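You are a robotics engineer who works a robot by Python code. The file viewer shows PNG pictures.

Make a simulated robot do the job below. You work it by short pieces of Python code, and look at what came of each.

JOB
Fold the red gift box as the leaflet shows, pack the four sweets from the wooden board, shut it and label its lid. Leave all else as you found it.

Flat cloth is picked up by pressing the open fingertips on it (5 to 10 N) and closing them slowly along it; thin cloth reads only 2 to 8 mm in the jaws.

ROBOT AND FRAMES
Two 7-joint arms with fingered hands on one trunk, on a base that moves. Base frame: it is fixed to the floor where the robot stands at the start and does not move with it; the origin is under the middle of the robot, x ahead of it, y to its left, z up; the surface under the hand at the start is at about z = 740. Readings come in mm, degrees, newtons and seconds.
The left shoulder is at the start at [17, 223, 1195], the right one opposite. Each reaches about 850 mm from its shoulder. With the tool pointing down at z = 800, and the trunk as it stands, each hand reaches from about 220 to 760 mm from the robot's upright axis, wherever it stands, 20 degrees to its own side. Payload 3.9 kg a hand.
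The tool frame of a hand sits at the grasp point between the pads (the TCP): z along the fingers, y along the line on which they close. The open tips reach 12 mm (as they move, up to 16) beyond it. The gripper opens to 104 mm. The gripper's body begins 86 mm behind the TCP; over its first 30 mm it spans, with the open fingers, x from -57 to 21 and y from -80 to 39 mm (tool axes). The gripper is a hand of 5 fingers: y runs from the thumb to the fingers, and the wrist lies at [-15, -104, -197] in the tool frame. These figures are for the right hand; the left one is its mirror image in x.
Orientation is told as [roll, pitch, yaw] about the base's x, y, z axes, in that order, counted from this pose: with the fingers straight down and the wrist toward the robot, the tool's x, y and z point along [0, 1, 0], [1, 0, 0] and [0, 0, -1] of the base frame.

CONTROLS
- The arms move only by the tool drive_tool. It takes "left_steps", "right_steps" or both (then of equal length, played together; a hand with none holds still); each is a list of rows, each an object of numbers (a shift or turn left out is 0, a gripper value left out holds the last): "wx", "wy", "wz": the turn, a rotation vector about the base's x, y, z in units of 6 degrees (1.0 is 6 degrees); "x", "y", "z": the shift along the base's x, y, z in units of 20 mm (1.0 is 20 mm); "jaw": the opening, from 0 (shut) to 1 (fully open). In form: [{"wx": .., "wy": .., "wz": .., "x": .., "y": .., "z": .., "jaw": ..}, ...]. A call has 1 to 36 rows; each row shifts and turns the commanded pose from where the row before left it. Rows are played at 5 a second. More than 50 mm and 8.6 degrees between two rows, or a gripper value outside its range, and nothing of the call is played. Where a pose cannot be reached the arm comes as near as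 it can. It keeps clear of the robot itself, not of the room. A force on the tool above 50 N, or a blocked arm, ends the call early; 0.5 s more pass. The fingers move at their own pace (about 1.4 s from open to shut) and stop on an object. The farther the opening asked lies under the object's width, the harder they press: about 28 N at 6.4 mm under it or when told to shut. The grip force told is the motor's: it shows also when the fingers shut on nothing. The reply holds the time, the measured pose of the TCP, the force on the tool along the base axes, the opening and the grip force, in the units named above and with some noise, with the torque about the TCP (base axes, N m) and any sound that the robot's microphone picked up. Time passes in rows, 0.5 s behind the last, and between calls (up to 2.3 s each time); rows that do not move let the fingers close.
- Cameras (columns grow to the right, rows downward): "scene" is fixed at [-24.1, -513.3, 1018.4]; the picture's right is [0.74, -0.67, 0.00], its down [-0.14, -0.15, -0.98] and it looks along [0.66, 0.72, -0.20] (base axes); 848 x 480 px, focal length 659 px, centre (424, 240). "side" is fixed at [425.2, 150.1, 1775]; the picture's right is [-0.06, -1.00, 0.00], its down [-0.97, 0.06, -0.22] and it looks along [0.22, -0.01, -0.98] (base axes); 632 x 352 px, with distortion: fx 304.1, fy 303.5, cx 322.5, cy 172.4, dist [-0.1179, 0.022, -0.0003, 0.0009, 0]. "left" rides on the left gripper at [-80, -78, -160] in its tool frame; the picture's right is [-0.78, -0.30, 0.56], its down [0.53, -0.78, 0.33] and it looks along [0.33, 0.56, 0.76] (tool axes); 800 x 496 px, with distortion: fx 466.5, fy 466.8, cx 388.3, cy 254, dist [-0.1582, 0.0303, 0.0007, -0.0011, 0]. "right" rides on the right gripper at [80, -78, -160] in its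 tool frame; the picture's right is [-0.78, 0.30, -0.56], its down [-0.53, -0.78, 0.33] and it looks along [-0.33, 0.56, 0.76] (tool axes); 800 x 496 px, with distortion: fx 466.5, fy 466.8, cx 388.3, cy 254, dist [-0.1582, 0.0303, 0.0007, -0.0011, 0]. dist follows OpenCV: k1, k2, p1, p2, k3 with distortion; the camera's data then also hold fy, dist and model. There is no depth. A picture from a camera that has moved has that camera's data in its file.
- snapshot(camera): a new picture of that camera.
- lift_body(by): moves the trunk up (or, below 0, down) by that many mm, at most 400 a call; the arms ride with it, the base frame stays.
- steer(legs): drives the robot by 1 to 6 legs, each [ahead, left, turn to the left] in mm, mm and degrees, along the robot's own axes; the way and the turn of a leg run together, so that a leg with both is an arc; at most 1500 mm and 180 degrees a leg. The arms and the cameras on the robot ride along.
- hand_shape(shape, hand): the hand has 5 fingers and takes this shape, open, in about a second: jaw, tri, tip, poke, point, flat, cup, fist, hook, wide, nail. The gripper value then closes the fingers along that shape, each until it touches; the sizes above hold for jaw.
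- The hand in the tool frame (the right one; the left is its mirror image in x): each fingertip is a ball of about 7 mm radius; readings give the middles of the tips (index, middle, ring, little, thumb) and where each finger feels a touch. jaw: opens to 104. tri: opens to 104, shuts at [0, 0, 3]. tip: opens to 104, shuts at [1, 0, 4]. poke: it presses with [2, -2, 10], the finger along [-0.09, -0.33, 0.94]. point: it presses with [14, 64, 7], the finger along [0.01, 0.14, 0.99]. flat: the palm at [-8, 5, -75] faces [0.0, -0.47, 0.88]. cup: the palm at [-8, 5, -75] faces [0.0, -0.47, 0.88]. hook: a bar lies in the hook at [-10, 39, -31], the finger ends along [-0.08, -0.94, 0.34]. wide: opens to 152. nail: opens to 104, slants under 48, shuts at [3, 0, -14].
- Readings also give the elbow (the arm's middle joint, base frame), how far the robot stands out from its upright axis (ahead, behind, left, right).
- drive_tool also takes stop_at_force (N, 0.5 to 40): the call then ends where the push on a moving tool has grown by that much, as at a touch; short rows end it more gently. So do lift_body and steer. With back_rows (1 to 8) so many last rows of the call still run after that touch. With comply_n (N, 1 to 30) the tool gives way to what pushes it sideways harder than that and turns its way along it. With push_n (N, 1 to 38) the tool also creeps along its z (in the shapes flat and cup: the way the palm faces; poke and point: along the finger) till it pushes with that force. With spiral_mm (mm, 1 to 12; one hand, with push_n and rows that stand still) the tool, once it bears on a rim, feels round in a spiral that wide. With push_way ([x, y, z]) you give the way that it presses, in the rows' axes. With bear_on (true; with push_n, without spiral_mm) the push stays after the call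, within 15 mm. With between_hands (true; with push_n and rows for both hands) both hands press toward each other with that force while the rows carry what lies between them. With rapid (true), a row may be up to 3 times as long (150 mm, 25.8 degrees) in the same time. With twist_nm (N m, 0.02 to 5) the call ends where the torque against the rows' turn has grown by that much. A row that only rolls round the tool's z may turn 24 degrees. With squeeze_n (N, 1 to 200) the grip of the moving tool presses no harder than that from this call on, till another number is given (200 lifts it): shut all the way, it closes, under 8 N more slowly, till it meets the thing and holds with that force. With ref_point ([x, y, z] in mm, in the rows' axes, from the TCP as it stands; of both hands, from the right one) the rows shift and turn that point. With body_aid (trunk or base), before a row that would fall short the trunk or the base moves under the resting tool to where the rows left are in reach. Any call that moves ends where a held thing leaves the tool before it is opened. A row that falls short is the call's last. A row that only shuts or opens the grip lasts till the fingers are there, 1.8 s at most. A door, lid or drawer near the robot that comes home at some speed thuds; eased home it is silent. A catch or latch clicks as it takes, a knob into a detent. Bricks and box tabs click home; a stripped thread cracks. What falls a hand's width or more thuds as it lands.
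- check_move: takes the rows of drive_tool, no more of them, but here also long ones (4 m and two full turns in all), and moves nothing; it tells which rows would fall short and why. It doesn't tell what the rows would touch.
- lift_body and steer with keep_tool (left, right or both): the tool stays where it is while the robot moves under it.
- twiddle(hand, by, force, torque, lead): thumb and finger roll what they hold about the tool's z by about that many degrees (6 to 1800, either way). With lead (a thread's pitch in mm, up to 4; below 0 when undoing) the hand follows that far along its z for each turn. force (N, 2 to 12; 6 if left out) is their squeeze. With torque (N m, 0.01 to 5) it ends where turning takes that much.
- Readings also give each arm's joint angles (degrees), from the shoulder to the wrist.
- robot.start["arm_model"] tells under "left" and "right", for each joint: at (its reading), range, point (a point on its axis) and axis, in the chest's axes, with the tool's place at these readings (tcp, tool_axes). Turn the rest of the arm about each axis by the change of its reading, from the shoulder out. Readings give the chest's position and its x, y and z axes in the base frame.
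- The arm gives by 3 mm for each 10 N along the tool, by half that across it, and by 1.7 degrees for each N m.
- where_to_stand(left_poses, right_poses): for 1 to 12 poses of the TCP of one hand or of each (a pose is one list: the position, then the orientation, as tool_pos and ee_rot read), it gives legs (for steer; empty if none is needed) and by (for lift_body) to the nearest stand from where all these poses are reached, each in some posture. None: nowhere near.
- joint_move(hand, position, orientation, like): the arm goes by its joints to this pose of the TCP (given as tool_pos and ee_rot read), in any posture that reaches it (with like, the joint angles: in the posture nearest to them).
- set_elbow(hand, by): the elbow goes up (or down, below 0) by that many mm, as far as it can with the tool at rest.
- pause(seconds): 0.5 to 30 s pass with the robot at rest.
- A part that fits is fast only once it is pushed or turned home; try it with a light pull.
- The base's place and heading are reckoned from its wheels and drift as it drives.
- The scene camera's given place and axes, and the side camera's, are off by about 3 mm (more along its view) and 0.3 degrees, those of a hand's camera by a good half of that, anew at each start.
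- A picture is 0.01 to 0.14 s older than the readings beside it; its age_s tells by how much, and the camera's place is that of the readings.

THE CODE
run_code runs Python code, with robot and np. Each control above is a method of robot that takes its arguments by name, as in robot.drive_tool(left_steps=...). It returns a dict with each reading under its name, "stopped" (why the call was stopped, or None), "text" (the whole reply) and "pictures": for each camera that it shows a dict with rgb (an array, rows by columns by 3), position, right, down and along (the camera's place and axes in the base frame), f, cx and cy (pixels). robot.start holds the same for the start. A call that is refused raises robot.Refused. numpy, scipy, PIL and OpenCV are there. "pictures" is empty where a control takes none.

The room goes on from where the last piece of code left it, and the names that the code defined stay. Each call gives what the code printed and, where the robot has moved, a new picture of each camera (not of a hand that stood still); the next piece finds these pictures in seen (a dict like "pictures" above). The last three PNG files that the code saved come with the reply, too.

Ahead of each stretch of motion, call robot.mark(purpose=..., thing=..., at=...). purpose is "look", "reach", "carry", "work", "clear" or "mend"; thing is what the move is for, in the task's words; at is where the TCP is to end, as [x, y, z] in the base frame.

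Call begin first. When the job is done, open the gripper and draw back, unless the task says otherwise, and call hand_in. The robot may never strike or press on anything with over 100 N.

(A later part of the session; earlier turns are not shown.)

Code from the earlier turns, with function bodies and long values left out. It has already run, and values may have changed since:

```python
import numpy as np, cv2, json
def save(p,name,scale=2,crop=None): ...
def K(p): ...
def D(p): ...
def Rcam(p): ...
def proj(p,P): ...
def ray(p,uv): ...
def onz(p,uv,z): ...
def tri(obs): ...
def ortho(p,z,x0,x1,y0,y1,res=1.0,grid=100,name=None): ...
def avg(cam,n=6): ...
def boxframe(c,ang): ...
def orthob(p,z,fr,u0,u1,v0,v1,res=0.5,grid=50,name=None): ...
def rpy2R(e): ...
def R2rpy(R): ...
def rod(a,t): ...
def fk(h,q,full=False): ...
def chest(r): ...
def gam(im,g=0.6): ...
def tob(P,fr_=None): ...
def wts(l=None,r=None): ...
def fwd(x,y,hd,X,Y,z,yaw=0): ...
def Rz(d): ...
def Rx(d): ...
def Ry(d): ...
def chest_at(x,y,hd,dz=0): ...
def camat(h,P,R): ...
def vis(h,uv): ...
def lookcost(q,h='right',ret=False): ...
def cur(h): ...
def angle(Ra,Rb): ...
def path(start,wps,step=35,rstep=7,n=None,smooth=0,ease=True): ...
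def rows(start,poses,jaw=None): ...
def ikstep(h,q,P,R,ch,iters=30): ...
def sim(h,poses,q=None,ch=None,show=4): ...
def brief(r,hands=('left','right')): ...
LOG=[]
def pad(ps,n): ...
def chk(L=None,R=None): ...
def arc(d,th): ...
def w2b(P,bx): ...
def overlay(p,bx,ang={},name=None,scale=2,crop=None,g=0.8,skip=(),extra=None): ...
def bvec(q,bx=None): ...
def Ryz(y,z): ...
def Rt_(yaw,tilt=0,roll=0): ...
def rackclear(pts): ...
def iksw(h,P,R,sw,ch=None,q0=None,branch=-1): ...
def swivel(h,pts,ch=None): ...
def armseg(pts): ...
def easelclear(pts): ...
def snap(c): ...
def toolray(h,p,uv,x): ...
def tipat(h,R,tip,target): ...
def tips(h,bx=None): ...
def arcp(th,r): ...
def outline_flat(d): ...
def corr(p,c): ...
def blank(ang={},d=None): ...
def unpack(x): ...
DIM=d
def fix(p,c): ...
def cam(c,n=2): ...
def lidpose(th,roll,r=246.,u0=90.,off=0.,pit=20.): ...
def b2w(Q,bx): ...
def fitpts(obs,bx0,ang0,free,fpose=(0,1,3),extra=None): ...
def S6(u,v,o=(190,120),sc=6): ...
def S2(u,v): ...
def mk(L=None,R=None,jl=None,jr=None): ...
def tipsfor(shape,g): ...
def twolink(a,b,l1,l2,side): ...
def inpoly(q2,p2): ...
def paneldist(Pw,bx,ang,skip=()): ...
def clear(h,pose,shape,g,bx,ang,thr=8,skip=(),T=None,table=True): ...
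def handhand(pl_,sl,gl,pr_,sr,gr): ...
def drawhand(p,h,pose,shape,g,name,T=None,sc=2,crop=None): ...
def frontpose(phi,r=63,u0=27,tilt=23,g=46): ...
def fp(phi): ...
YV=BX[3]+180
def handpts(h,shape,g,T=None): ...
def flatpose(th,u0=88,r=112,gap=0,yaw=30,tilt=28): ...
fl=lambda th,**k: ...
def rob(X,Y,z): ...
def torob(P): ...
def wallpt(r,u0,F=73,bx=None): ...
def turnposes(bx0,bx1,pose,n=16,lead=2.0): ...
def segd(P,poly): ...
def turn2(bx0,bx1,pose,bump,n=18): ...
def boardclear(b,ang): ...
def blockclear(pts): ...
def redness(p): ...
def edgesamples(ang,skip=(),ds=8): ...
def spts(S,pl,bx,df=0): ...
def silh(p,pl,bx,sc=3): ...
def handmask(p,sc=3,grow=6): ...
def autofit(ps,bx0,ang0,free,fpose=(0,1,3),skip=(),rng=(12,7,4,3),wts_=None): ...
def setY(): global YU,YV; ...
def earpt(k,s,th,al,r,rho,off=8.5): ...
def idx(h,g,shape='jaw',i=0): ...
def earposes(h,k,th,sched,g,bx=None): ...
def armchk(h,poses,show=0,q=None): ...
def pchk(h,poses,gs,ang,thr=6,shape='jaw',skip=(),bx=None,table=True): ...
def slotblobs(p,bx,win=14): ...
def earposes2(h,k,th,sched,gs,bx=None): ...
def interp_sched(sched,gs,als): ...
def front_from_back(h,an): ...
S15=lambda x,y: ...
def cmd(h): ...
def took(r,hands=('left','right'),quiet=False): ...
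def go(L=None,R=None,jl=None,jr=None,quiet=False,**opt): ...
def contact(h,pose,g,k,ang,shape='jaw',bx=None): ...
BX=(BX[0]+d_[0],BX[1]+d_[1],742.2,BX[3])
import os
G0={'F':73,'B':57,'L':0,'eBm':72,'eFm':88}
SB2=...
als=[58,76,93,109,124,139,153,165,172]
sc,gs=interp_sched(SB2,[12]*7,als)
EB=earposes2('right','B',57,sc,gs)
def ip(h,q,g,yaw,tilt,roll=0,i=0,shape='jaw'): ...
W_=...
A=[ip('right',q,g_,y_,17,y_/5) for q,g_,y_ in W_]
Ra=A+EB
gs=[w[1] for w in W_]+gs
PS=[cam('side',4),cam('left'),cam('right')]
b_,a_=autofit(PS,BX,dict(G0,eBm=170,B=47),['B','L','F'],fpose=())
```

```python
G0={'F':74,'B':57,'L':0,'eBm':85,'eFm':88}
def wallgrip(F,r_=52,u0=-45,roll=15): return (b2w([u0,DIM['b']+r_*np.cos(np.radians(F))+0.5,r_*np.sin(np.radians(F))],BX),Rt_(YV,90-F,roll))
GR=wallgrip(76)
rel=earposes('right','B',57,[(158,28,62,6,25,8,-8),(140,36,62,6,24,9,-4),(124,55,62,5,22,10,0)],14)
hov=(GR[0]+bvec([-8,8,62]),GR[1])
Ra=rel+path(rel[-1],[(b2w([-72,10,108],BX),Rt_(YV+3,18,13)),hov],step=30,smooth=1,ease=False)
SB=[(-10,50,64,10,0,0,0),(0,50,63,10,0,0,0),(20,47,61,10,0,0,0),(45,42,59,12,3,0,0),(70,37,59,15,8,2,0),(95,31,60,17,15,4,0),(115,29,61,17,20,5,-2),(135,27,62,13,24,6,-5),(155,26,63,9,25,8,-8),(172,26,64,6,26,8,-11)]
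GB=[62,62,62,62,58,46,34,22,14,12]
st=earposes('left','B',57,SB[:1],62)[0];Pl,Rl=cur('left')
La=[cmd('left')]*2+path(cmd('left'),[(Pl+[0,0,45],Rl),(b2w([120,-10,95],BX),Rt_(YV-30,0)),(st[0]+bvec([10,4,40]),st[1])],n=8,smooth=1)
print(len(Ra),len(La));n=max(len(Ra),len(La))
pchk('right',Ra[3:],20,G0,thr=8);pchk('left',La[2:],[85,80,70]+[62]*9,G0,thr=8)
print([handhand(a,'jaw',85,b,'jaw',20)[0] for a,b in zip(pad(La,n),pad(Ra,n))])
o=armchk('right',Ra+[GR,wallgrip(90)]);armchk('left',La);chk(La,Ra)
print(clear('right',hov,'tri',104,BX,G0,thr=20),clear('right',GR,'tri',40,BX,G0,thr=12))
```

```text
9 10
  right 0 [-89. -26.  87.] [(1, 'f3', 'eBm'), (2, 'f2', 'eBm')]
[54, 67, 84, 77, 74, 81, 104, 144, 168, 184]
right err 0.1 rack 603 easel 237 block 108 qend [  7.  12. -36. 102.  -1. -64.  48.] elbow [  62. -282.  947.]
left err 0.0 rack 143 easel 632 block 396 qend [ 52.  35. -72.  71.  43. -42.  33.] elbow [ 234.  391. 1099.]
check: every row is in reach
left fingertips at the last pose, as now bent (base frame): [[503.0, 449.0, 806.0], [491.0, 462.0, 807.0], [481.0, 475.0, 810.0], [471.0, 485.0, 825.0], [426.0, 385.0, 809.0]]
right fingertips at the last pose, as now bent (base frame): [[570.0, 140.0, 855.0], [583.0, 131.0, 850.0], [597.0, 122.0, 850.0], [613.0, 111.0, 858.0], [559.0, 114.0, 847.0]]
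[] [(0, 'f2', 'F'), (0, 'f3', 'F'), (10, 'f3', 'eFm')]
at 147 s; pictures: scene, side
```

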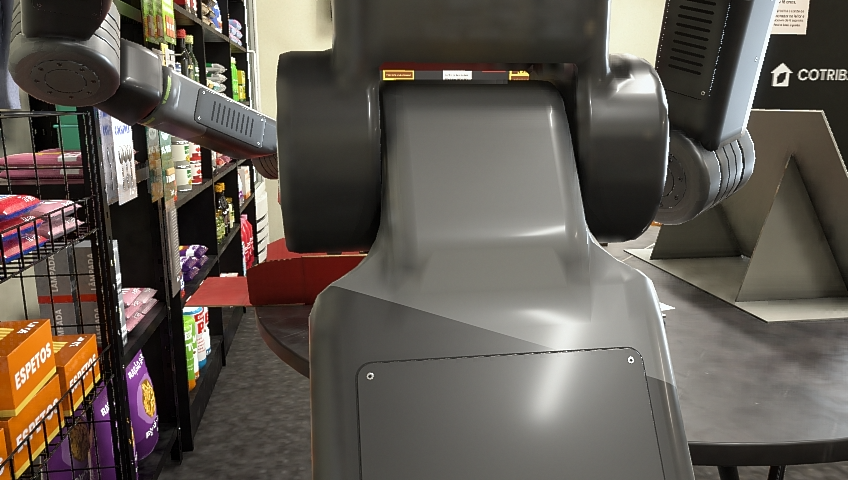

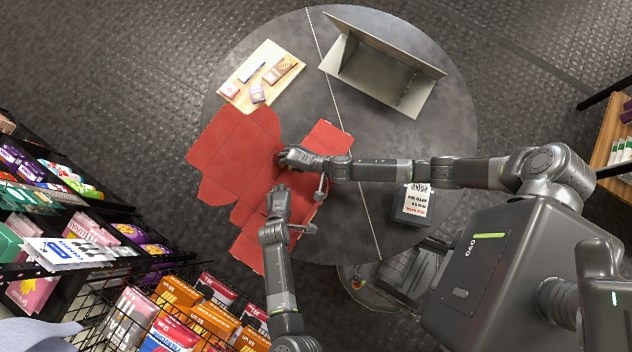

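```python
GR=wallgrip(76,56,-45,14);hov=(GR[0]+bvec([-10,10,48]),GR[1])
Ra=rel+path(rel[-1],[(b2w([-68,10,110],BX),Rt_(YV+3,18,13)),(hov[0]+bvec([0,-8,8]),hov[1]),hov],n=9,smooth=1)
La=[cmd('left')]*4+path(cmd('left'),[(Pl+[0,0,45],Rl),(b2w([120,-10,95],BX),Rt_(YV-30,0)),(st[0]+bvec([10,4,40]),st[1])],n=8,smooth=1)
hh=[handhand(a,'jaw',85,b,'jaw',20)[0] for a,b in zip(La,Ra)];print(hh);pchk('right',Ra[3:],20,G0,thr=8)
if min(hh)>35:
    robot.mark(purpose='reach',thing='front wall and back left ear of the red gift box',at=hov[0].round().tolist())
    r=go(La,Ra,jl=[None]*5+[63/104]*7,jr=[None]*5+[0.5]*7)
    r=took(robot.hand_shape(shape='tri',hand='right'),['right']);print(r['right_fingertips'])
    PS=[cam('side',4),cam('left'),cam('right')]
    b_,a_=autofit(PS,BX,G0,['B','L','F','eBm','eFm'])
    for p in PS:
        for k,c in slotblobs(p,b_).items(): print(k,c.round(1),(w2b(onz(p,c,742.2),b_)-blank({})[0][k].mean(0)).round(1))
    overlay(PS[0],b_,a_,'a.png',scale=5,crop=(180,100,400,330));
```

```text
[54, 67, 84, 79, 66, 63, 69, 79, 103, 143, 168, 189]
  right 0 [-94. -38.  80.] [(-4, 'f2', 'eBm'), (3, 'f3', 'eBm')]
  right 1 [-86. -23.  89.] [(3, 'f3', 'eBm'), (6, 'f2', 'eBm')]
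t 150.3 stopped None
  left [462.8, 419.0, 810.3] [-0.5, 0.8, 43.5] F [0.1, 0.5, 0.4] gap 61.8 gf 0.1 q [51.0, 35.0, -72.0, 72.0, 43.0, -42.0, 33.0]
  right [566.9, 121.3, 842.6] [14.0, -14.1, 54.1] F [0.6, 0.1, 0.9] gap 51.1 gf 0.0 q [-3.0, 15.0, -37.0, 116.0, -17.0, -58.0, 50.0]
  > left joints allow a turn about the tool's z of: [60.0, -100.0]
  > right joints allow a turn about the tool's z of: [30.0, -80.0]
  > stops so far: 1
t 151.2 stopped None
  right [567.0, 121.1, 842.4] [14.0, -14.1, 54.1] F [0.1, 0.3, 0.2] gap 103.9 gf 0.0 q [-3.0, 15.0, -37.0, 116.0, -17.0, -58.0, 50.0]
  > stops so far: 1
[[9.6, 58.4, 3.2], [-9.5, 59.3, 3.5], [-24.4, -7.5, -52.7], [-36.8, -8.5, -57.0], [1.3, -59.0, 1.6]]
pose [ 583.8  236.5  742.2 -126.3    0.     0. ] {'B': 46.3, 'L': 1.9, 'F': 73.6, 'eBm': 89.5, 'eFm': 88.0} sd [ 0.5  0.3  0.1  0.8  1.3  0.8  0.8 33.3] n [197, 34, 123] med 0.61
slotp1 [283.9 228.6] [ 0.6 -1.6  0. ]
slotp-1 [264.  215.3] [ 0.9 -0.2  0. ]
slotm1 [321.5 177.4] [17.   8.9  0. ]
slotm-1 [302.2 154.8] [-14.4  -9.5   0. ]
slotp-1 [644.2 301.4] [-0.6 -0.5  0. ]
slotp1 [101.3 222.4] [-1.1 -5.6  0. ]
slotp-1 [167.2 160.1] [-1.  -0.9  0. ]
slotm-1 [439.3 292.6] [-1.4 -3.1  0. ]
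at 151 s; pictures: scene, right, left, side, a.png
```

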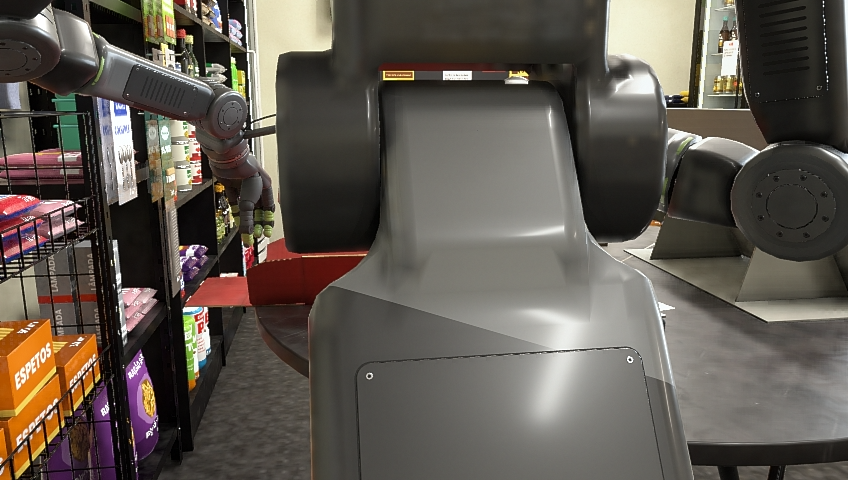

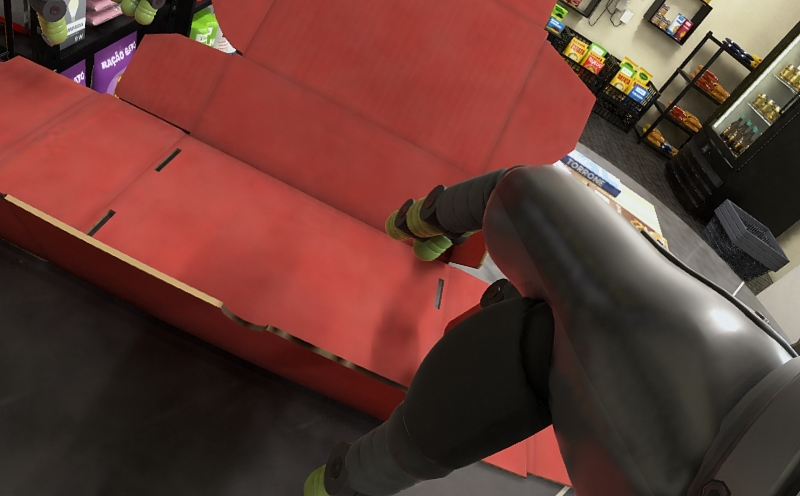

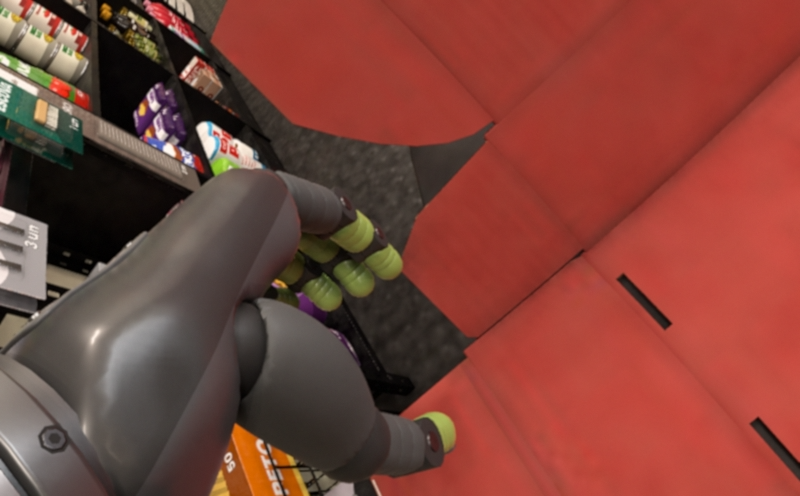

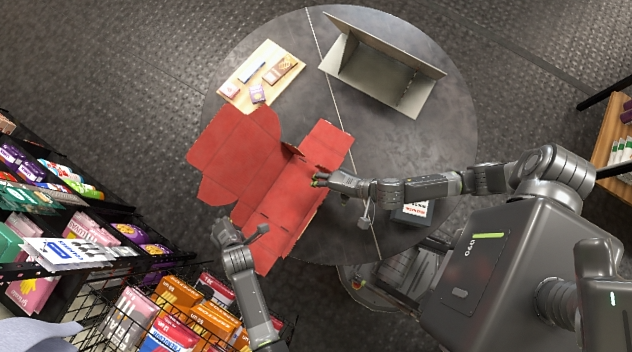

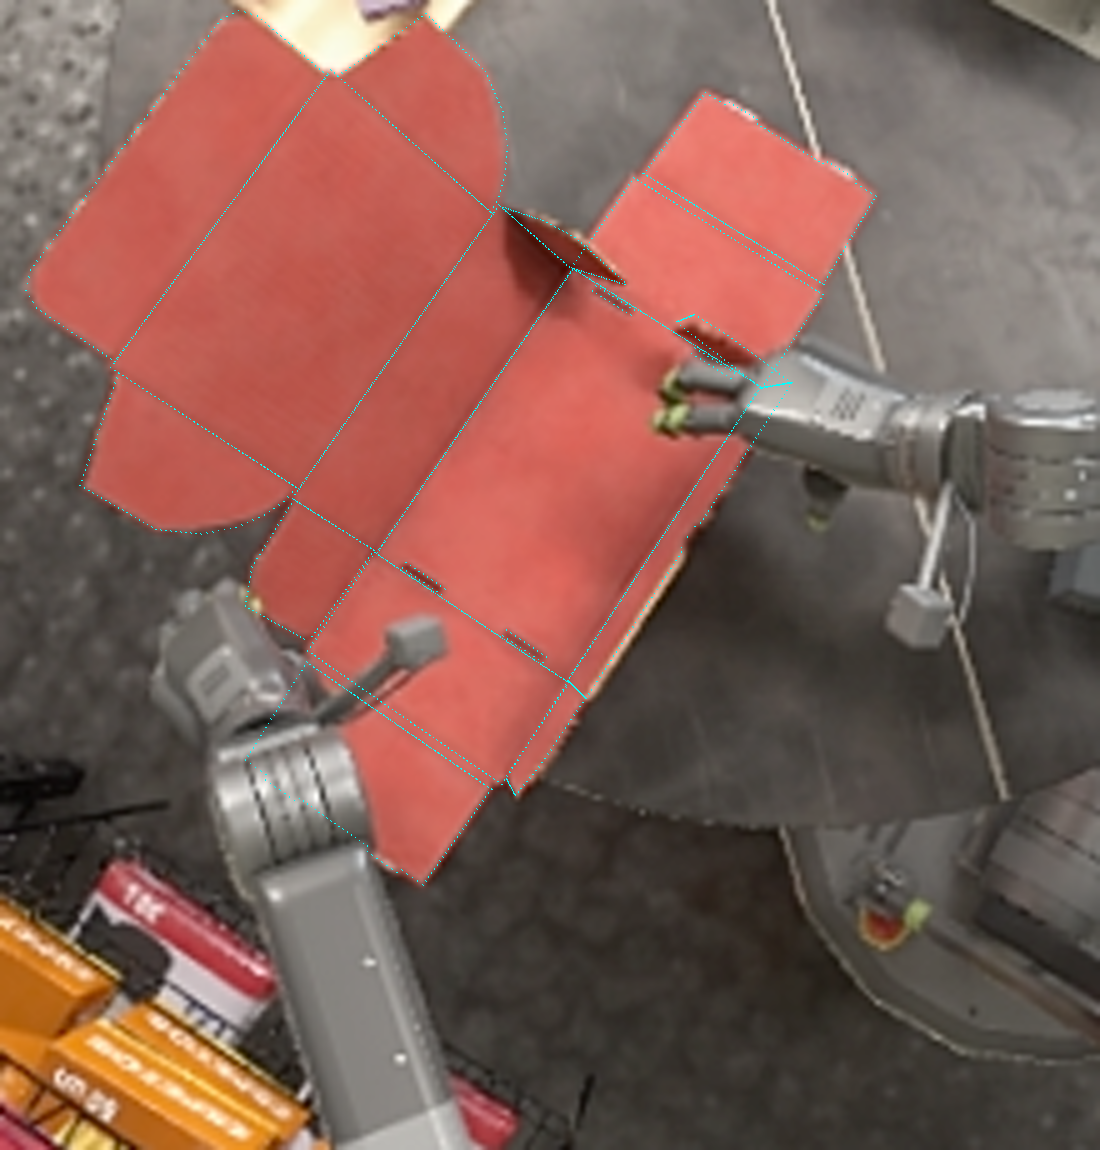

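```python
BX=(584.6,237.0,742.2,-126.0);setY();G0={'F':73.6,'B':46.5,'L':1.5,'eBm':89,'eFm':88}
GR=wallgrip(76,56,-45,14)
for r_,al,rho in((52,-14,66),(56,-18,66),(58,-22,68),(60,-20,66)):
    p=earposes('left','B',46.5,[(al,r_,rho,10,0,0,0)],62)[0];print(r_,al,w2b(p[0],BX).round(),clear('left',p,'jaw',62,BX,G0,thr=14))
SBL=[(-20,60,66,10,0,0,0),(-12,56,65,10,0,0,6),(-5,52,64,10,0,0,13),(3,50,63,10,0,0,18),(20,47,61,10,0,0,20),(45,43,58,12,1,0,19),(70,38,58,15,6,2,16),(95,32,60,17,14,4,13),(115,29,61,17,20,5,9),(135,27,62,13,24,6,5),(155,26,63,9,25,8,2),(172,26,64,6,26,8,0)]
GB=[62,62,62,62,62,62,58,46,34,22,14,12]
als=[-20,-13,-7,0,10,22,35,48,61,74,87,100,113,126,139,152,164,172]
sc,gs=interp_sched(SBL,GB,als);EB=earposes2('left','B',46.5,sc,gs)
for s_,g_,p in zip(sc,gs,EB):
    an=dict(G0,eBp=max(s_[0],0),B=46.5+s_[6]);print(round(s_[0]),w2b(p[0],BX).round(),contact('left',p,g_,'eBp',an),clear('left',p,'jaw',g_,BX,an,thr=10,skip=('eBp',))[:3],handhand(p,'jaw',g_,GR,'tri',2))
armchk('left',EB,4);print(w2b(cur('left')[0],BX))
```

```text
52 -14 [194. -95.  25.] [(5, 'f0', 'eBp'), (12, 'f0', 'Wp'), (13, 'th', 'Sp'), (13, 'th', 'Tp'), (14, 'f1', 'eBp')]
56 -18 [ 192. -101.   25.] [(7, 'f0', 'Wp'), (10, 'f0', 'eBp'), (13, 'th', 'Sp'), (13, 'th', 'Tp')]
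58 -22 [ 192. -106.   23.] [(5, 'f0', 'Wp'), (11, 'th', 'Sp'), (11, 'th', 'Tp'), (13, 'th', 'Ip'), (13, 'th', 'eBp')]
60 -20 [ 191. -106.   26.] [(4, 'f0', 'Wp'), (13, 'f0', 'eBp')]
-20 [ 191. -106.   26.] (13.4, 'f0', 89, 56, -17) [(4, 'f0', 'Wp')] (175, 'cam', 'f0')
-13 [194. -95.  34.] (8.6, 'f0', 82, 59, -15) [(7, 'f0', 'Wp')] (175, 'cam', 'palm')
-7 [195. -84.  40.] (4.2, 'f0', 79, 60, -11) [(9, 'f0', 'Wp')] (174, 'cam', 'palm')
0 [195. -73.  45.] (-1.7, 'f0', 72, 61, -7) [] (172, 'cam', 'palm')
10 [195. -60.  49.] (-1.7, 'f0', 70, 60, -8) [] (169, 'cam', 'palm')
22 [192. -47.  52.] (-2.9, 'f0', 73, 59, -6) [] (164, 'cam', 'palm')
35 [186. -36.  55.] (-4.5, 'f0', 71, 58, -5) [] (154, 'cam', 'cam')
48 [179. -27.  57.] (-5.3, 'f0', 69, 58, -4) [] (141, 'cam', 'cam')
61 [170. -20.  57.] (-5.7, 'f0', 71, 62, -3) [] (129, 'cam', 'cam')
74 [159. -16.  57.] (-5.4, 'f0', 68, 66, -4) [] (118, 'cam', 'cam')
87 [146. -15.  55.] (-3.4, 'f0', 64, 69, -6) [] (107, 'cam', 'cam')
100 [132. -18.  54.] (-1.4, 'f0', 52, 66, -8) [] (97, 'cam', 'cam')
113 [117. -24.  52.] (0.2, 'f0', 29, 61, -9) [] (89, 'cam', 'cam')
126 [102. -33.  50.] (0.2, 'f0', 28, 62, -8) [] (82, 'cam', 'cam')
139 [ 88. -44.  46.] (0.2, 'f0', 27, 62, -8) [] (81, 'cam', 'cam')
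152 [ 77. -55.  40.] (0.2, 'f0', 26, 63, -9) [] (66, 'cam', 'palm')
164 [ 69. -65.  33.] (0.2, 'f0', 26, 64, -8) [] (51, 'cam', 'palm')
172 [ 65. -72.  27.] (-1.4, 'f1', 26, 47, -7) [(5, 'f1', 'B'), (5, 'f2', 'B'), (9, 'f0', 'B')] (43, 'cam', 'palm')
left 0 [ 51.  25. -73.  54.  45. -35.  27.] err 0 0 elbow [ 168.  226. 1081.]
left 4 [ 48.  35. -72.  73.  37. -41.  38.] err 0 0 elbow [ 111.  228. 1084.]
left 8 [ 43.  40. -71.  86.  28. -40.  44.] err 0 0 elbow [  76.  218. 1077.]
left 12 [ 31.  35. -62.  86.   5. -27.  54.] err 0 0 elbow [  75.  178. 1032.]
left 16 [ 24.  18. -48.  73. -17. -24.  61.] err 0 0 elbow [143. 120. 982.]
left 17 [ 23.  15. -45.  69. -21. -23.  62.] err 0 0 elbow [156. 112. 978.]
left err 0.0 rack 123 easel 612 block 326 qend [ 23.  15. -45.  69. -21. -23.  62.] elbow [150. 291. 978.]
[205.37550561 -75.62672607  68.1       ]
at 151 s; pictures: none, as the robot has not moved
```

```python
SBL[0]=(-16,55,67,10,0,0,0);SBL[1]=(-11,54,66,10,0,0,6);als[0]=-16;als[1]=-11;als[2]=-6
sc,gs=interp_sched(SBL,GB,als);EB=earposes2('left','B',46.5,sc,gs)
La=path(cmd('left'),[(EB[0][0]+bvec([12,2,24]),EB[0][1]),(EB[0][0]+bvec([7,-1,6]),EB[0][1]),EB[0]],n=6)
Ra=path(cmd('right'),[GR],n=6)
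pchk('left',La,62,G0,thr=7);pchk('right',Ra,[90,75,60,45,30,20],G0,shape='tri')
robot.mark(purpose='reach',thing='front wall of the red gift box (hold down)',at=GR[0].round().tolist())
r=go(La,Ra,jr=[0.7,0.55,0.4,0.3,0.15,0.0])
r=go(None,[cmd('right')],jr=0.0,quiet=True);print(r['right_finger_force'],r.get('right_touch'))
r=go(None,[cmd('right')]*4,push_n=16,push_way=[0,0,-1],bear_on=True)
print(tips('right'))
PS=[cam('side',4),cam('left'),cam('right')]
b_,a_=autofit(PS,BX,G0,['B','L','F'])
```

```text
left 1 [206. -88.  57.] [(0, 'f0', 'eBp')]
  left 2 [206. -97.  49.] [(3, 'f0', 'eBp')]
  right 4 [-46.  94.  59.] [(6, 'f2', 'F')]
  right 5 [-45.  93.  54.] [(3, 'f2', 'F'), (3, 'f3', 'F')]
t 153.0 stopped None
  left [487.7, 431.9, 767.3] [0.0, -0.1, 43.9] F [-0.8, -0.4, -0.3] gap 61.8 gf 0.1 q [51.0, 26.0, -72.0, 56.0, 43.0, -35.0, 28.0]
  right [565.2, 137.4, 798.0] [14.0, -14.1, 54.1] F [-0.2, -0.2, 0.5] gap 11.5 gf 0.0 q [-3.0, 13.0, -37.0, 106.0, -20.0, -50.0, 54.0]
  > left joints allow a turn about the tool's z of: [10.0, -80.0]
  > right joints allow a turn about the tool's z of: [20.0, -340.0]
  > stops so far: 1
27.8 [[9.1, -1.2, 4.2], [-10.2, -1.0, 2.7], None, None, [-0.1, -3.8, 2.2]]
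t 155.0 stopped None
  right [566.5, 134.6, 793.9] [14.4, -14.6, 54.0] F [-0.2, -5.7, 16.0] gap 0.1 gf 27.9 q [-3.0, 13.0, -37.0, 105.0, -21.0, -49.0, 54.0]
  > left_mean force: [0.18, -0.03, -0.04]
  > right_mean force: [0.23, -3.78, 11.48]
  > right_still pressing with: 16
  > right_touch: [[8.6, -2.6, 4.6], [-7.7, -0.6, 3.0], -, -, [1.3, -5.0, 1.7]]
  > right joints allow a turn about the tool's z of: [20.0, -340.0]
  > stops so far: 1
[[-35.9  91.4  51.5]
 [-52.4  89.2  49.3]
 [-85.4 113.4 105.2]
 [-98.7 114.1 106.4]
 [-45.5 102.5  47.4]]
pose [ 581.8  237.2  742.2 -126.4    0.     0. ] {'B': 44.0, 'L': 5.1, 'F': 71.8} sd [0.5 0.3 0.1 1.1 1.7 0.8] n [187, 24, 84] med 0.46
at 155 s; pictures: scene, right, left, side
```

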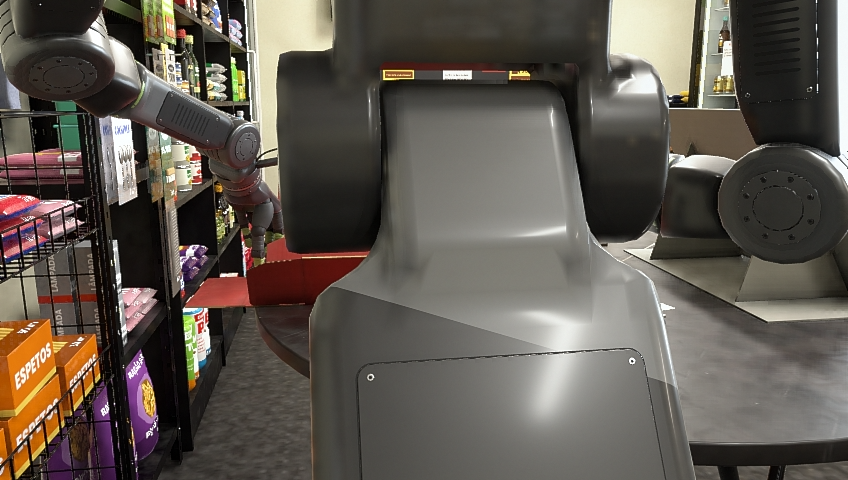

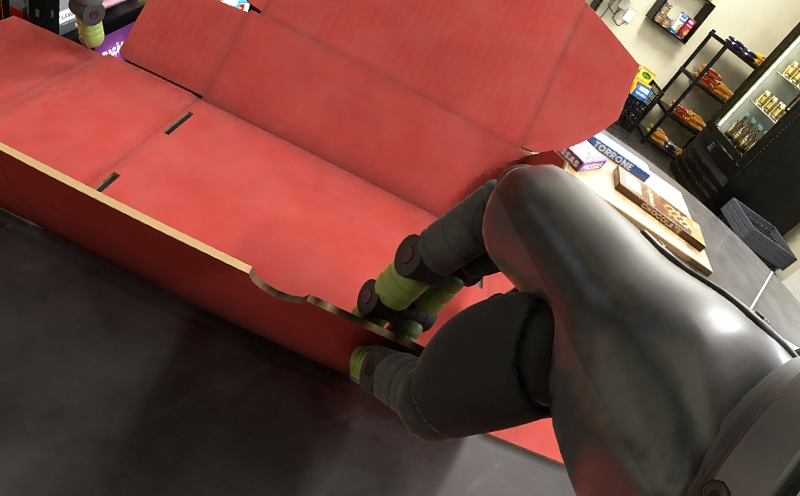

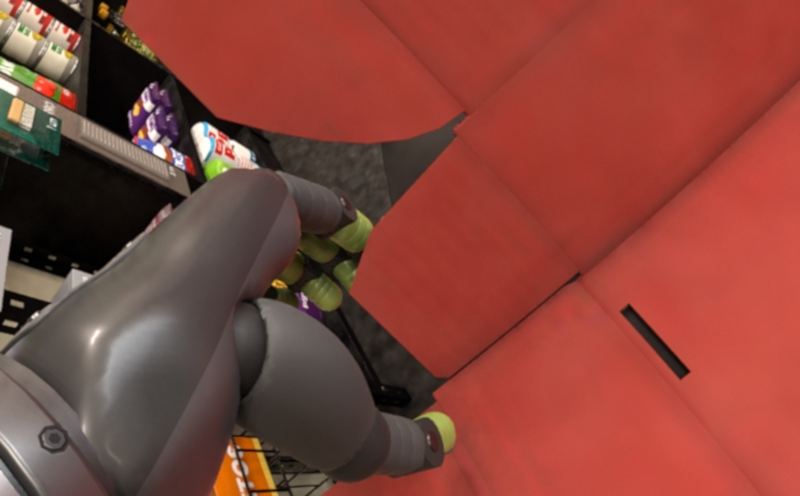

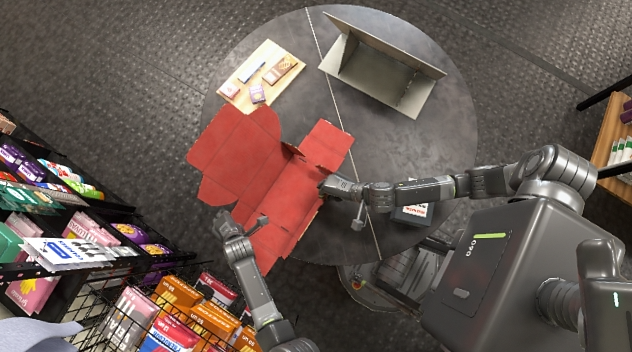

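```python
BX=(582.8,237.4,742.2,-126.3);setY();G0.update(F=72,B=46)
EB=earposes2('left','B',46.5,sc,gs)
robot.mark(purpose='work',thing='back left ear of the red gift box',at=EB[-1][0].round().tolist())
r=go(EB[1:8],None)
PS=[cam('side',2),cam('left'),cam('right')]
b_,a_=autofit(PS,BX,dict(G0,B=68,eBp=48),['B','L','eBp'],fpose=(),rng=(25,12,6,3))
overlay(PS[1],BX,a_,'a.png',scale=1.5);
```

```text
t 157.6 stopped None
  left [454.6, 366.1, 798.0] [-0.4, -1.4, 41.8] F [0.0, 1.6, -0.7] gap 61.5 gf 0.0 q [45.0, 38.0, -71.0, 83.0, 32.0, -43.0, 42.0]
  > left_touch: [[-10.0, 34.1, 2.6], -, -, -, -]
  > right_still pressing with: 16
  > right_touch: [[10.1, -2.1, 3.7], [-7.2, -2.4, 3.0], -, -, [1.0, -5.5, 2.3]]
  > left joints allow a turn about the tool's z of: [20.0, -130.0]
  > stops so far: 1
pose [ 582.8  237.4  742.2 -126.3    0.     0. ] {'B': 85.2, 'L': 0.4, 'eBp': 37.3} sd [0.7 0.9 1.2] n [176, 18, 67] med 0.52
at 158 s; pictures: scene, left, side, a.png
```

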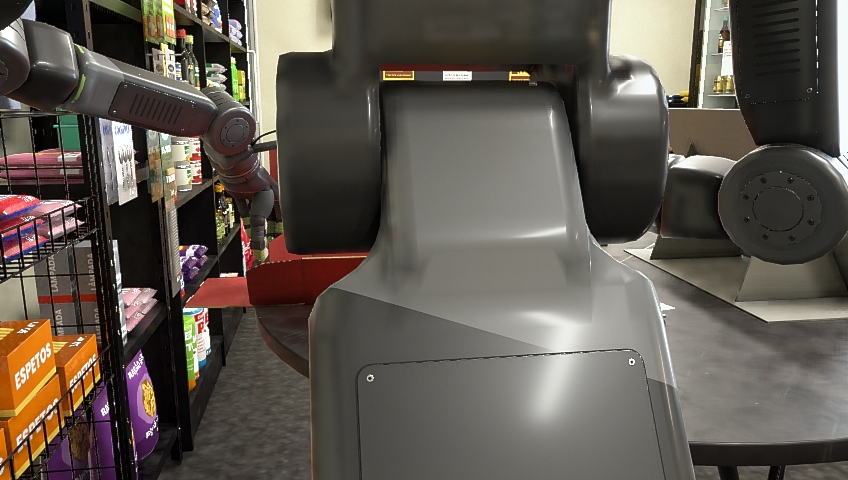

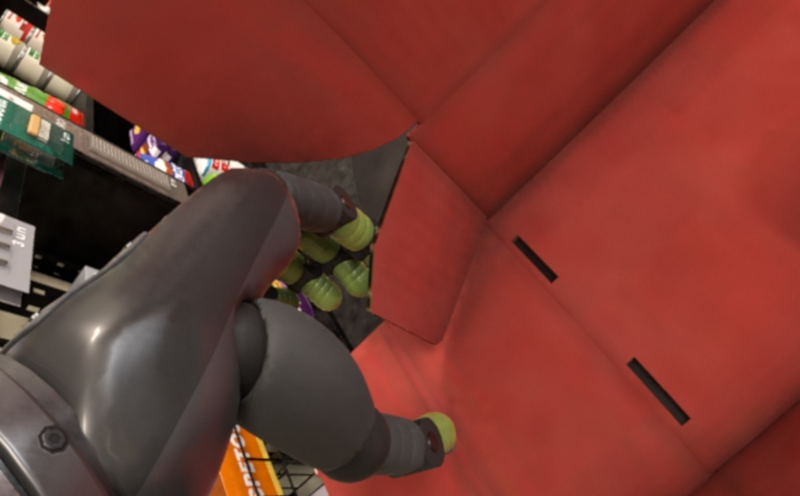

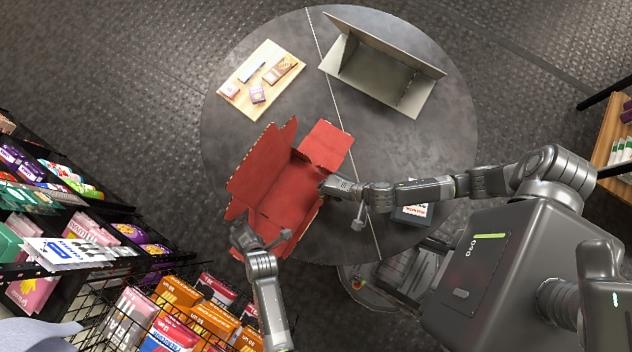

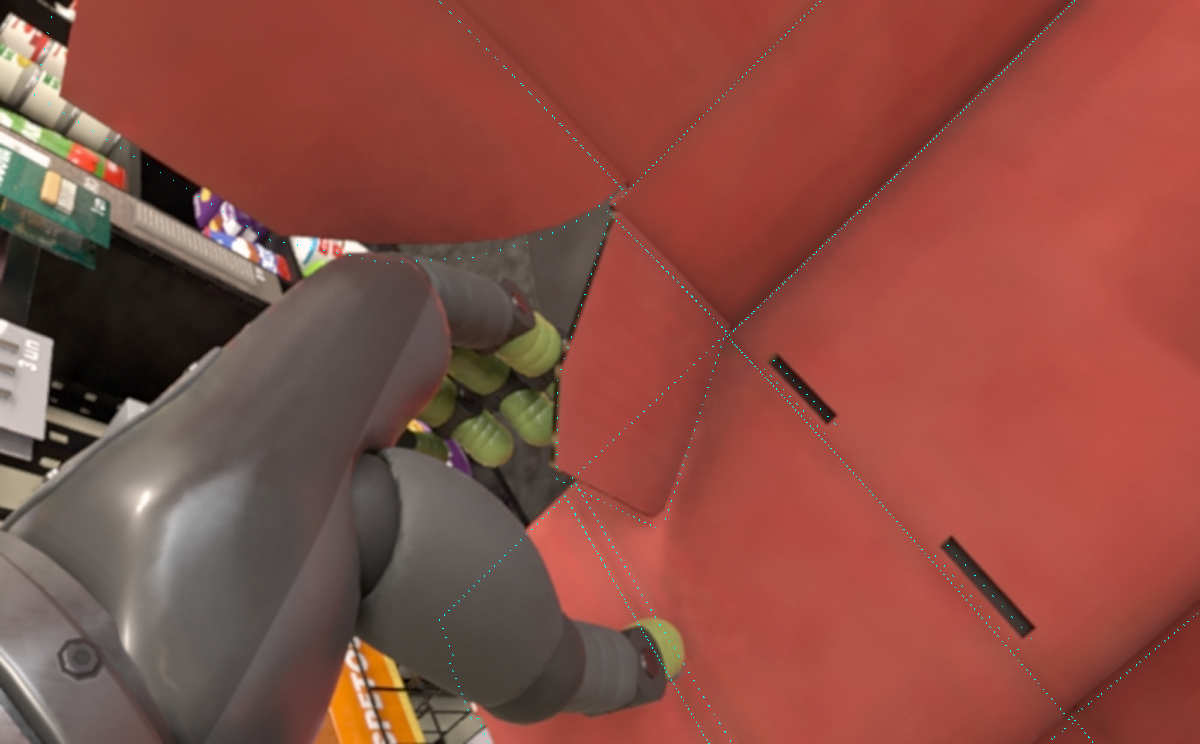

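```python
SBL2=[(48,43,58,12,1,0,23),(70,38,58,15,6,2,23),(95,32,60,17,14,4,19),(115,28,61,17,20,5,14),(135,25,62,13,24,6,9),(155,24,63,9,25,8,5),(172,24,64,6,26,8,2)]
sc,gs=interp_sched(SBL2,[62,58,46,34,22,14,12],als[8:]);EB=earposes2('left','B',46.5,sc,gs)
print([handhand(p,'jaw',g_,cur('right'),'tri',2)[0] for p,g_ in zip(EB,gs)]);pchk('left',EB[-3:],12,dict(G0,B=49,eBp=172),skip=('eBp',))
r=go(EB,None,jl=[(g_+1)/104 for g_ in gs])
PS=[cam('side',2),cam('left'),cam('right')]
b_,a_=autofit(PS,BX,dict(G0,B=50,eBp=170),['B','L'],fpose=(),rng=(25,12,6,3))
overlay(PS[1],BX,a_,'a.png',scale=1.5);
```

```text
[130, 118, 107, 98, 90, 83, 81, 70, 55, 47]
  left 2 [ 65. -69.  26.] [(5, 'f1', 'B'), (5, 'f2', 'B')]
t 160.3 stopped None
  left [571.8, 331.5, 769.7] [-7.7, -26.1, 47.0] F [-0.5, 0.2, -0.3] gap 10.1 gf 0.0 q [23.0, 14.0, -44.0, 69.0, -19.0, -22.0, 59.0]
  > left_touch: [[-10.0, 9.2, 11.0], -, -, -, -]
  > right_still pressing with: 16
  > right_touch: [[8.8, -1.8, 4.4], [-6.0, -1.1, 6.1], -, -, [1.2, -5.0, 1.9]]
  > left joints allow a turn about the tool's z of: [120.0, -40.0]
  > stops so far: 1
pose [ 582.8  237.4  742.2 -126.3    0.     0. ] {'B': 55.8, 'L': -4.7} sd [2.7 4.1] n [162, 10, 2] med 1.17
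at 161 s; pictures: scene, left, side, a.png
```

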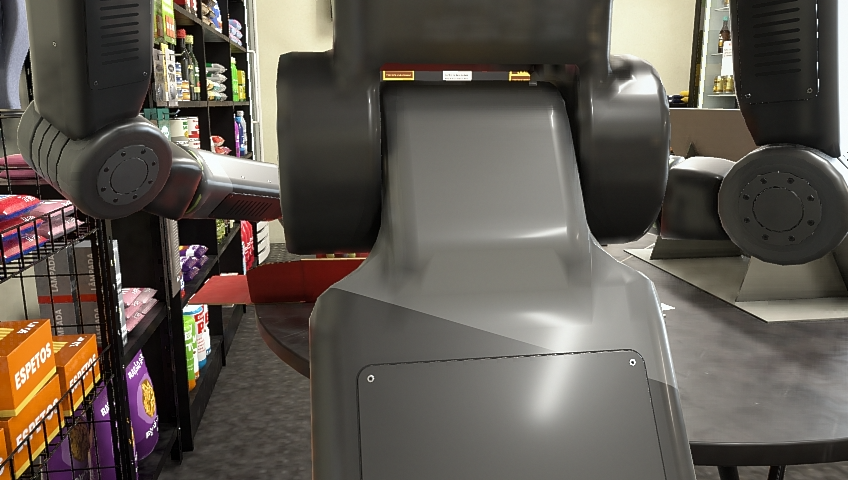

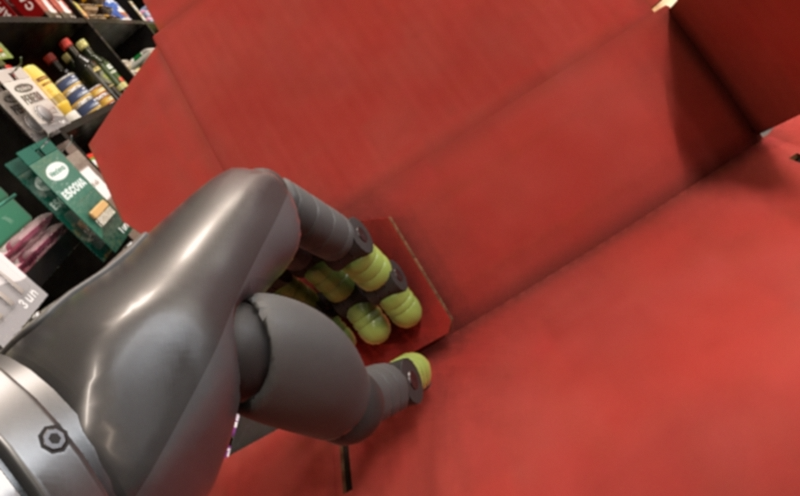

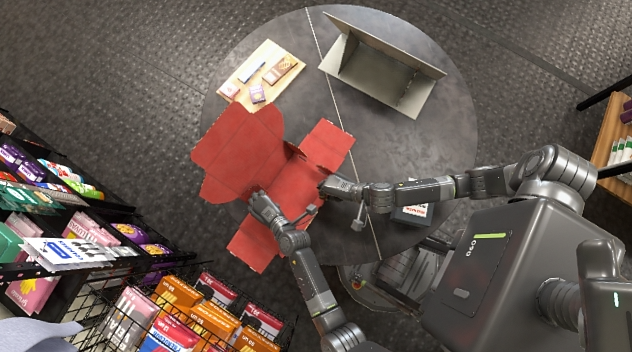

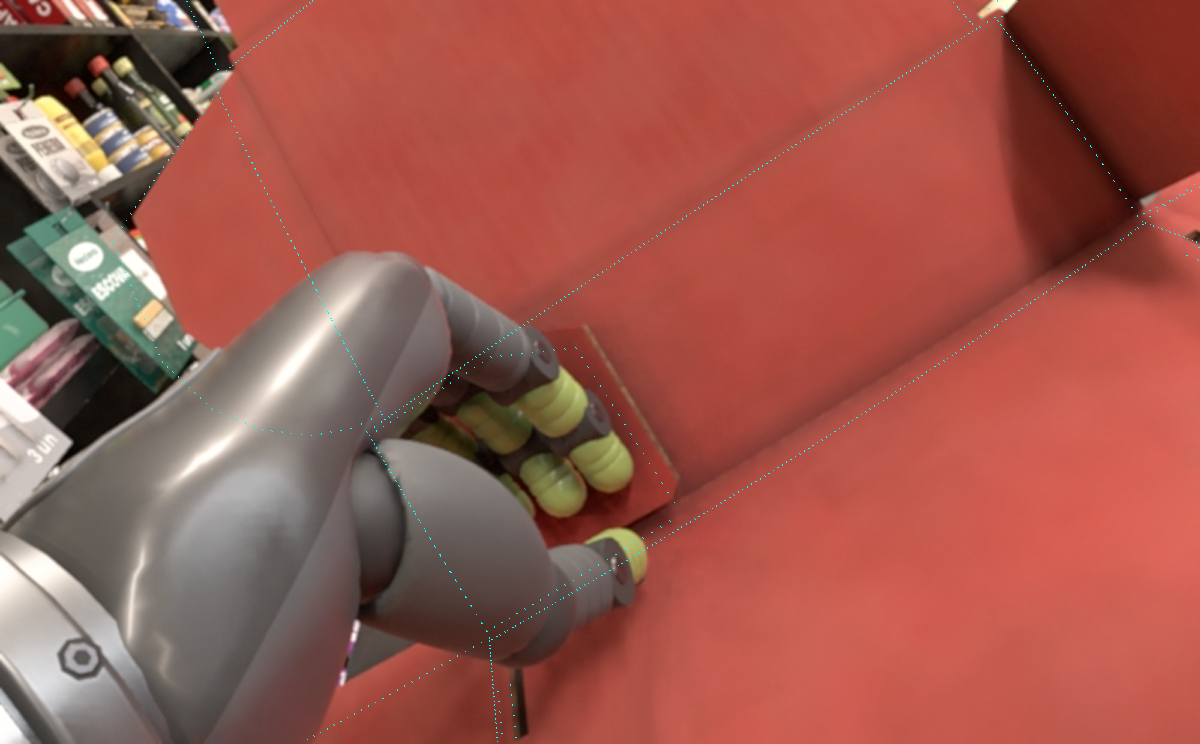

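```python
b_,a_=autofit(PS,BX,dict(G0,B=52,L=0,eBp=162),['B','L','F'],rng=(12,8,5,3))
for p in PS:
    for k,c in slotblobs(p,b_).items(): print(k,c.round(1),(w2b(onz(p,c,742.2),b_)-blank({})[0][k].mean(0)).round(1))
obs=[(PS[1],'eBp',3,S15(586,327)),(PS[1],'eBp',4,S15(680,478)),(PS[1],'base',0,S15(1140,203))]
fitpts(obs,b_,a_,['eBp'],fpose=());print(tips('right',b_))
overlay(PS[0],b_,a_,'a.png',scale=5,crop=(180,100,400,330));overlay(PS[2],b_,a_,'b.png',scale=1.5);
```

```text
pose [ 587.5  241.   742.2 -128.6    0.     0. ] {'B': 51.7, 'L': 4.3, 'F': 63.8} sd [0.6 0.4 0.1 1.1 1.7 2.7] n [200, 20, 69] med 0.51
slotp1 [286. 224.] [-17.5   5.5   0. ]
slotp-1 [257.4 213.3] [ 10.3 -12.3   0. ]
slotm1 [317.8 165.8] [-11.4 -24.1   0. ]
slotp1 [116. 178.] [-3.2 -4.3  0. ]
slotp-1 [192.2 119.4] [-2.7 -1.9  0. ]
pose [ 587.5  241.   742.2 -128.6    0.     0. ] {'eBp': 168.7} res [ 1.6  2.5 11.3]
[[ -38.4   95.6   50.3]
 [ -55.1   91.9   48.9]
 [ -89.6  114.6  105.9]
 [-102.6  115.   105.8]
 [ -47.6  106.4   46.4]]
at 161 s; pictures: a.png, b.png
```

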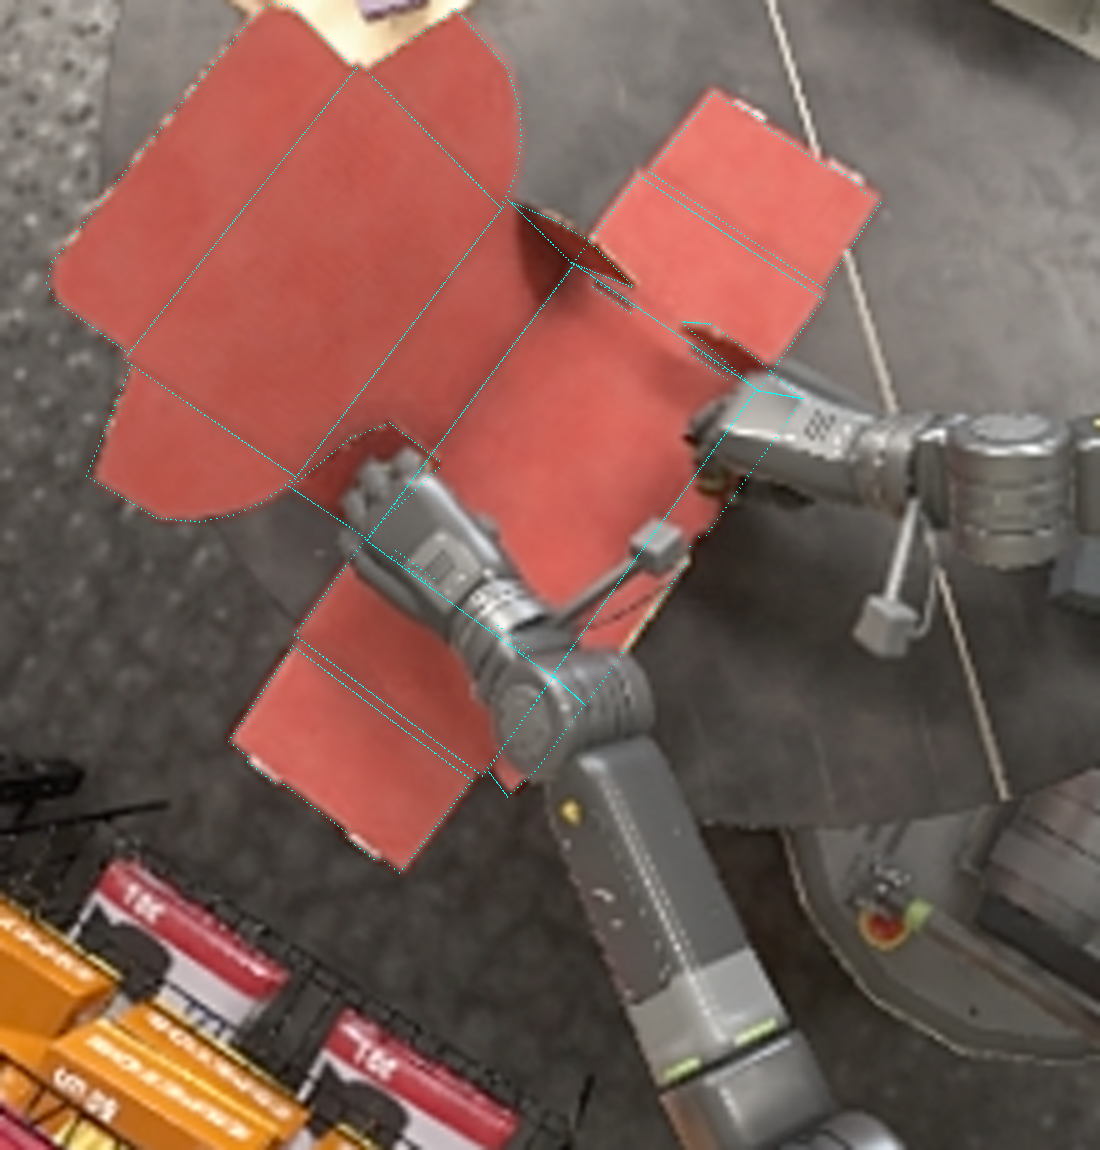

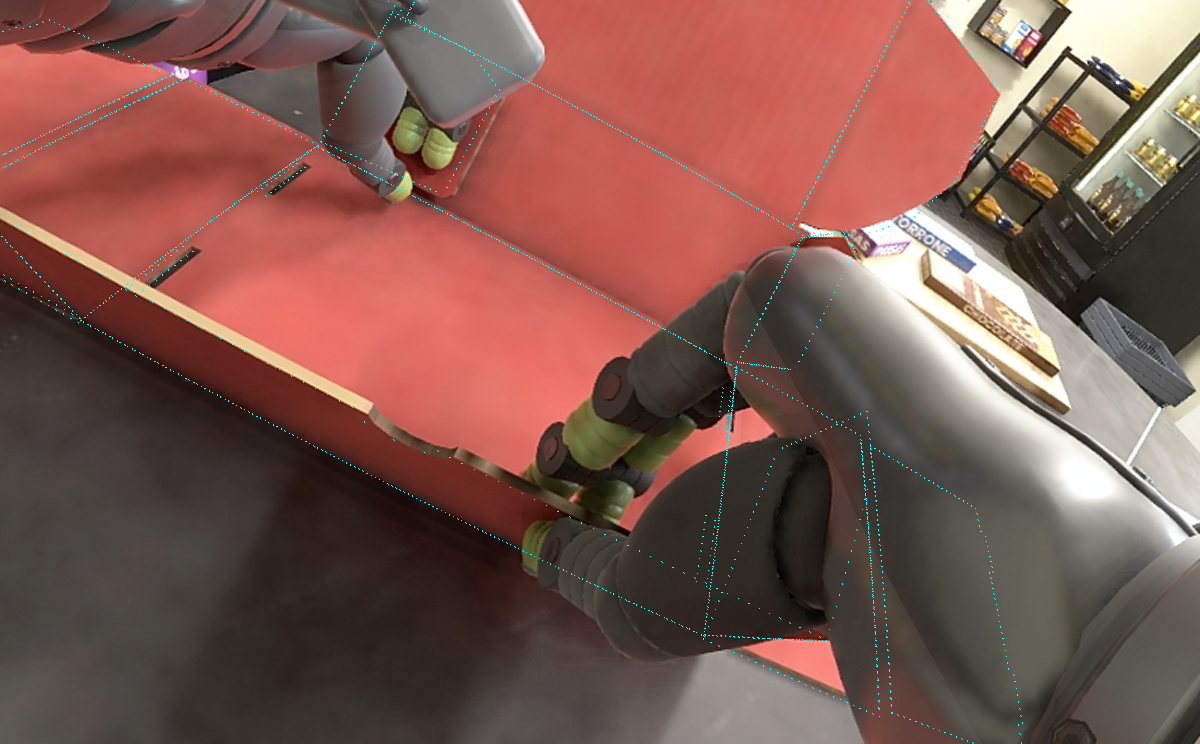

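```python
BX=(588.5,241.5,742.2,-128.6);setY();G0.update(F=65,B=53,L=1,eBp=85)
rel=earposes('left','B',50,[(152,24,64,6,25,8,2)],14)
Rl=rel[0][1];th=idx('left',14,i=4);tgt=(tipat('left',Rl,th,b2w([78,-28,12],BX)),Rl)
print(tips('left'),clear('left',tgt,'jaw',14,BX,dict(G0,eBp=140),thr=10))
robot.mark(purpose='mend',thing='floor of the red gift box (steady it)',at=tgt[0].round().tolist())
r=go(path(cmd('left'),[((cmd('left')[0]+tgt[0])/2+[0,0,4],Rl),tgt],n=3),None,quiet=True)
r=go([(tgt[0]+[0,0,-3],Rl)]*3,None,push_n=9,push_way=[0,0,-1],bear_on=True);print(tips('left'))
PS=[cam('side',3),cam('left'),cam('right')]
b_,a_=autofit(PS,BX,dict(G0,eBp=140),['B','L','F'],rng=(12,8,5,3));print(tips('right',b_))
```

```text
[[ 62.1 -68.1  29.7]
 [ 78.1 -71.4  27.9]
 [ 95.9 -76.2  30.5]
 [112.1 -74.7  40.2]
 [ 69.5 -55.3  24.7]] [(-9, 'f0', 'eBp'), (-6, 'f1', 'eBp'), (3, 'th', 'base'), (4, 'f2', 'eBp'), (7, 'th', 'table')]
t 162.9 stopped None
  left [553.9, 320.2, 759.4] [-8.1, -25.1, 45.1] F [-4.2, -2.5, 10.0] gap 12.2 gf 0.1 q [22.0, 18.0, -46.0, 72.0, -16.0, -21.0, 58.0]
  > left_mean force: [-3.73, -1.69, 8.32]
  > left_still pressing with: 9
  > left_touch: [[-10.1, 19.1, 6.7], -, -, -, [-3.8, -14.1, 11.7]]
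  > right_mean force: [-1.69, -4.06, 15.1]
  > right_still pressing with: 16
  > right_touch: [[8.7, -2.0, 4.9], [-8.8, -0.8, 3.9], -, -, [1.2, -5.5, 0.8]]
  > left joints allow a turn about the tool's z of: [120.0, -50.0]
  > stops so far: 1
[[ 68.  -52.2  19.3]
 [ 85.  -55.9  17.3]
 [102.2 -57.3  19.8]
 [118.6 -56.5  29.4]
 [ 76.7 -31.4  10.7]]
pose [ 587.1  240.4  742.2 -128.4    0.     0. ] {'B': 49.7, 'L': 6.4, 'F': 55.1} sd [0.6 0.3 0.1 1.  1.5 1.4] n [203, 27, 67] med 0.49
[[ -38.1   95.8   48.6]
 [ -57.6   92.    45.7]
 [ -89.3  114.9  104.2]
 [-102.3  115.3  104.1]
 [ -47.7  106.5   45. ]]
at 163 s; pictures: scene, left, side
```

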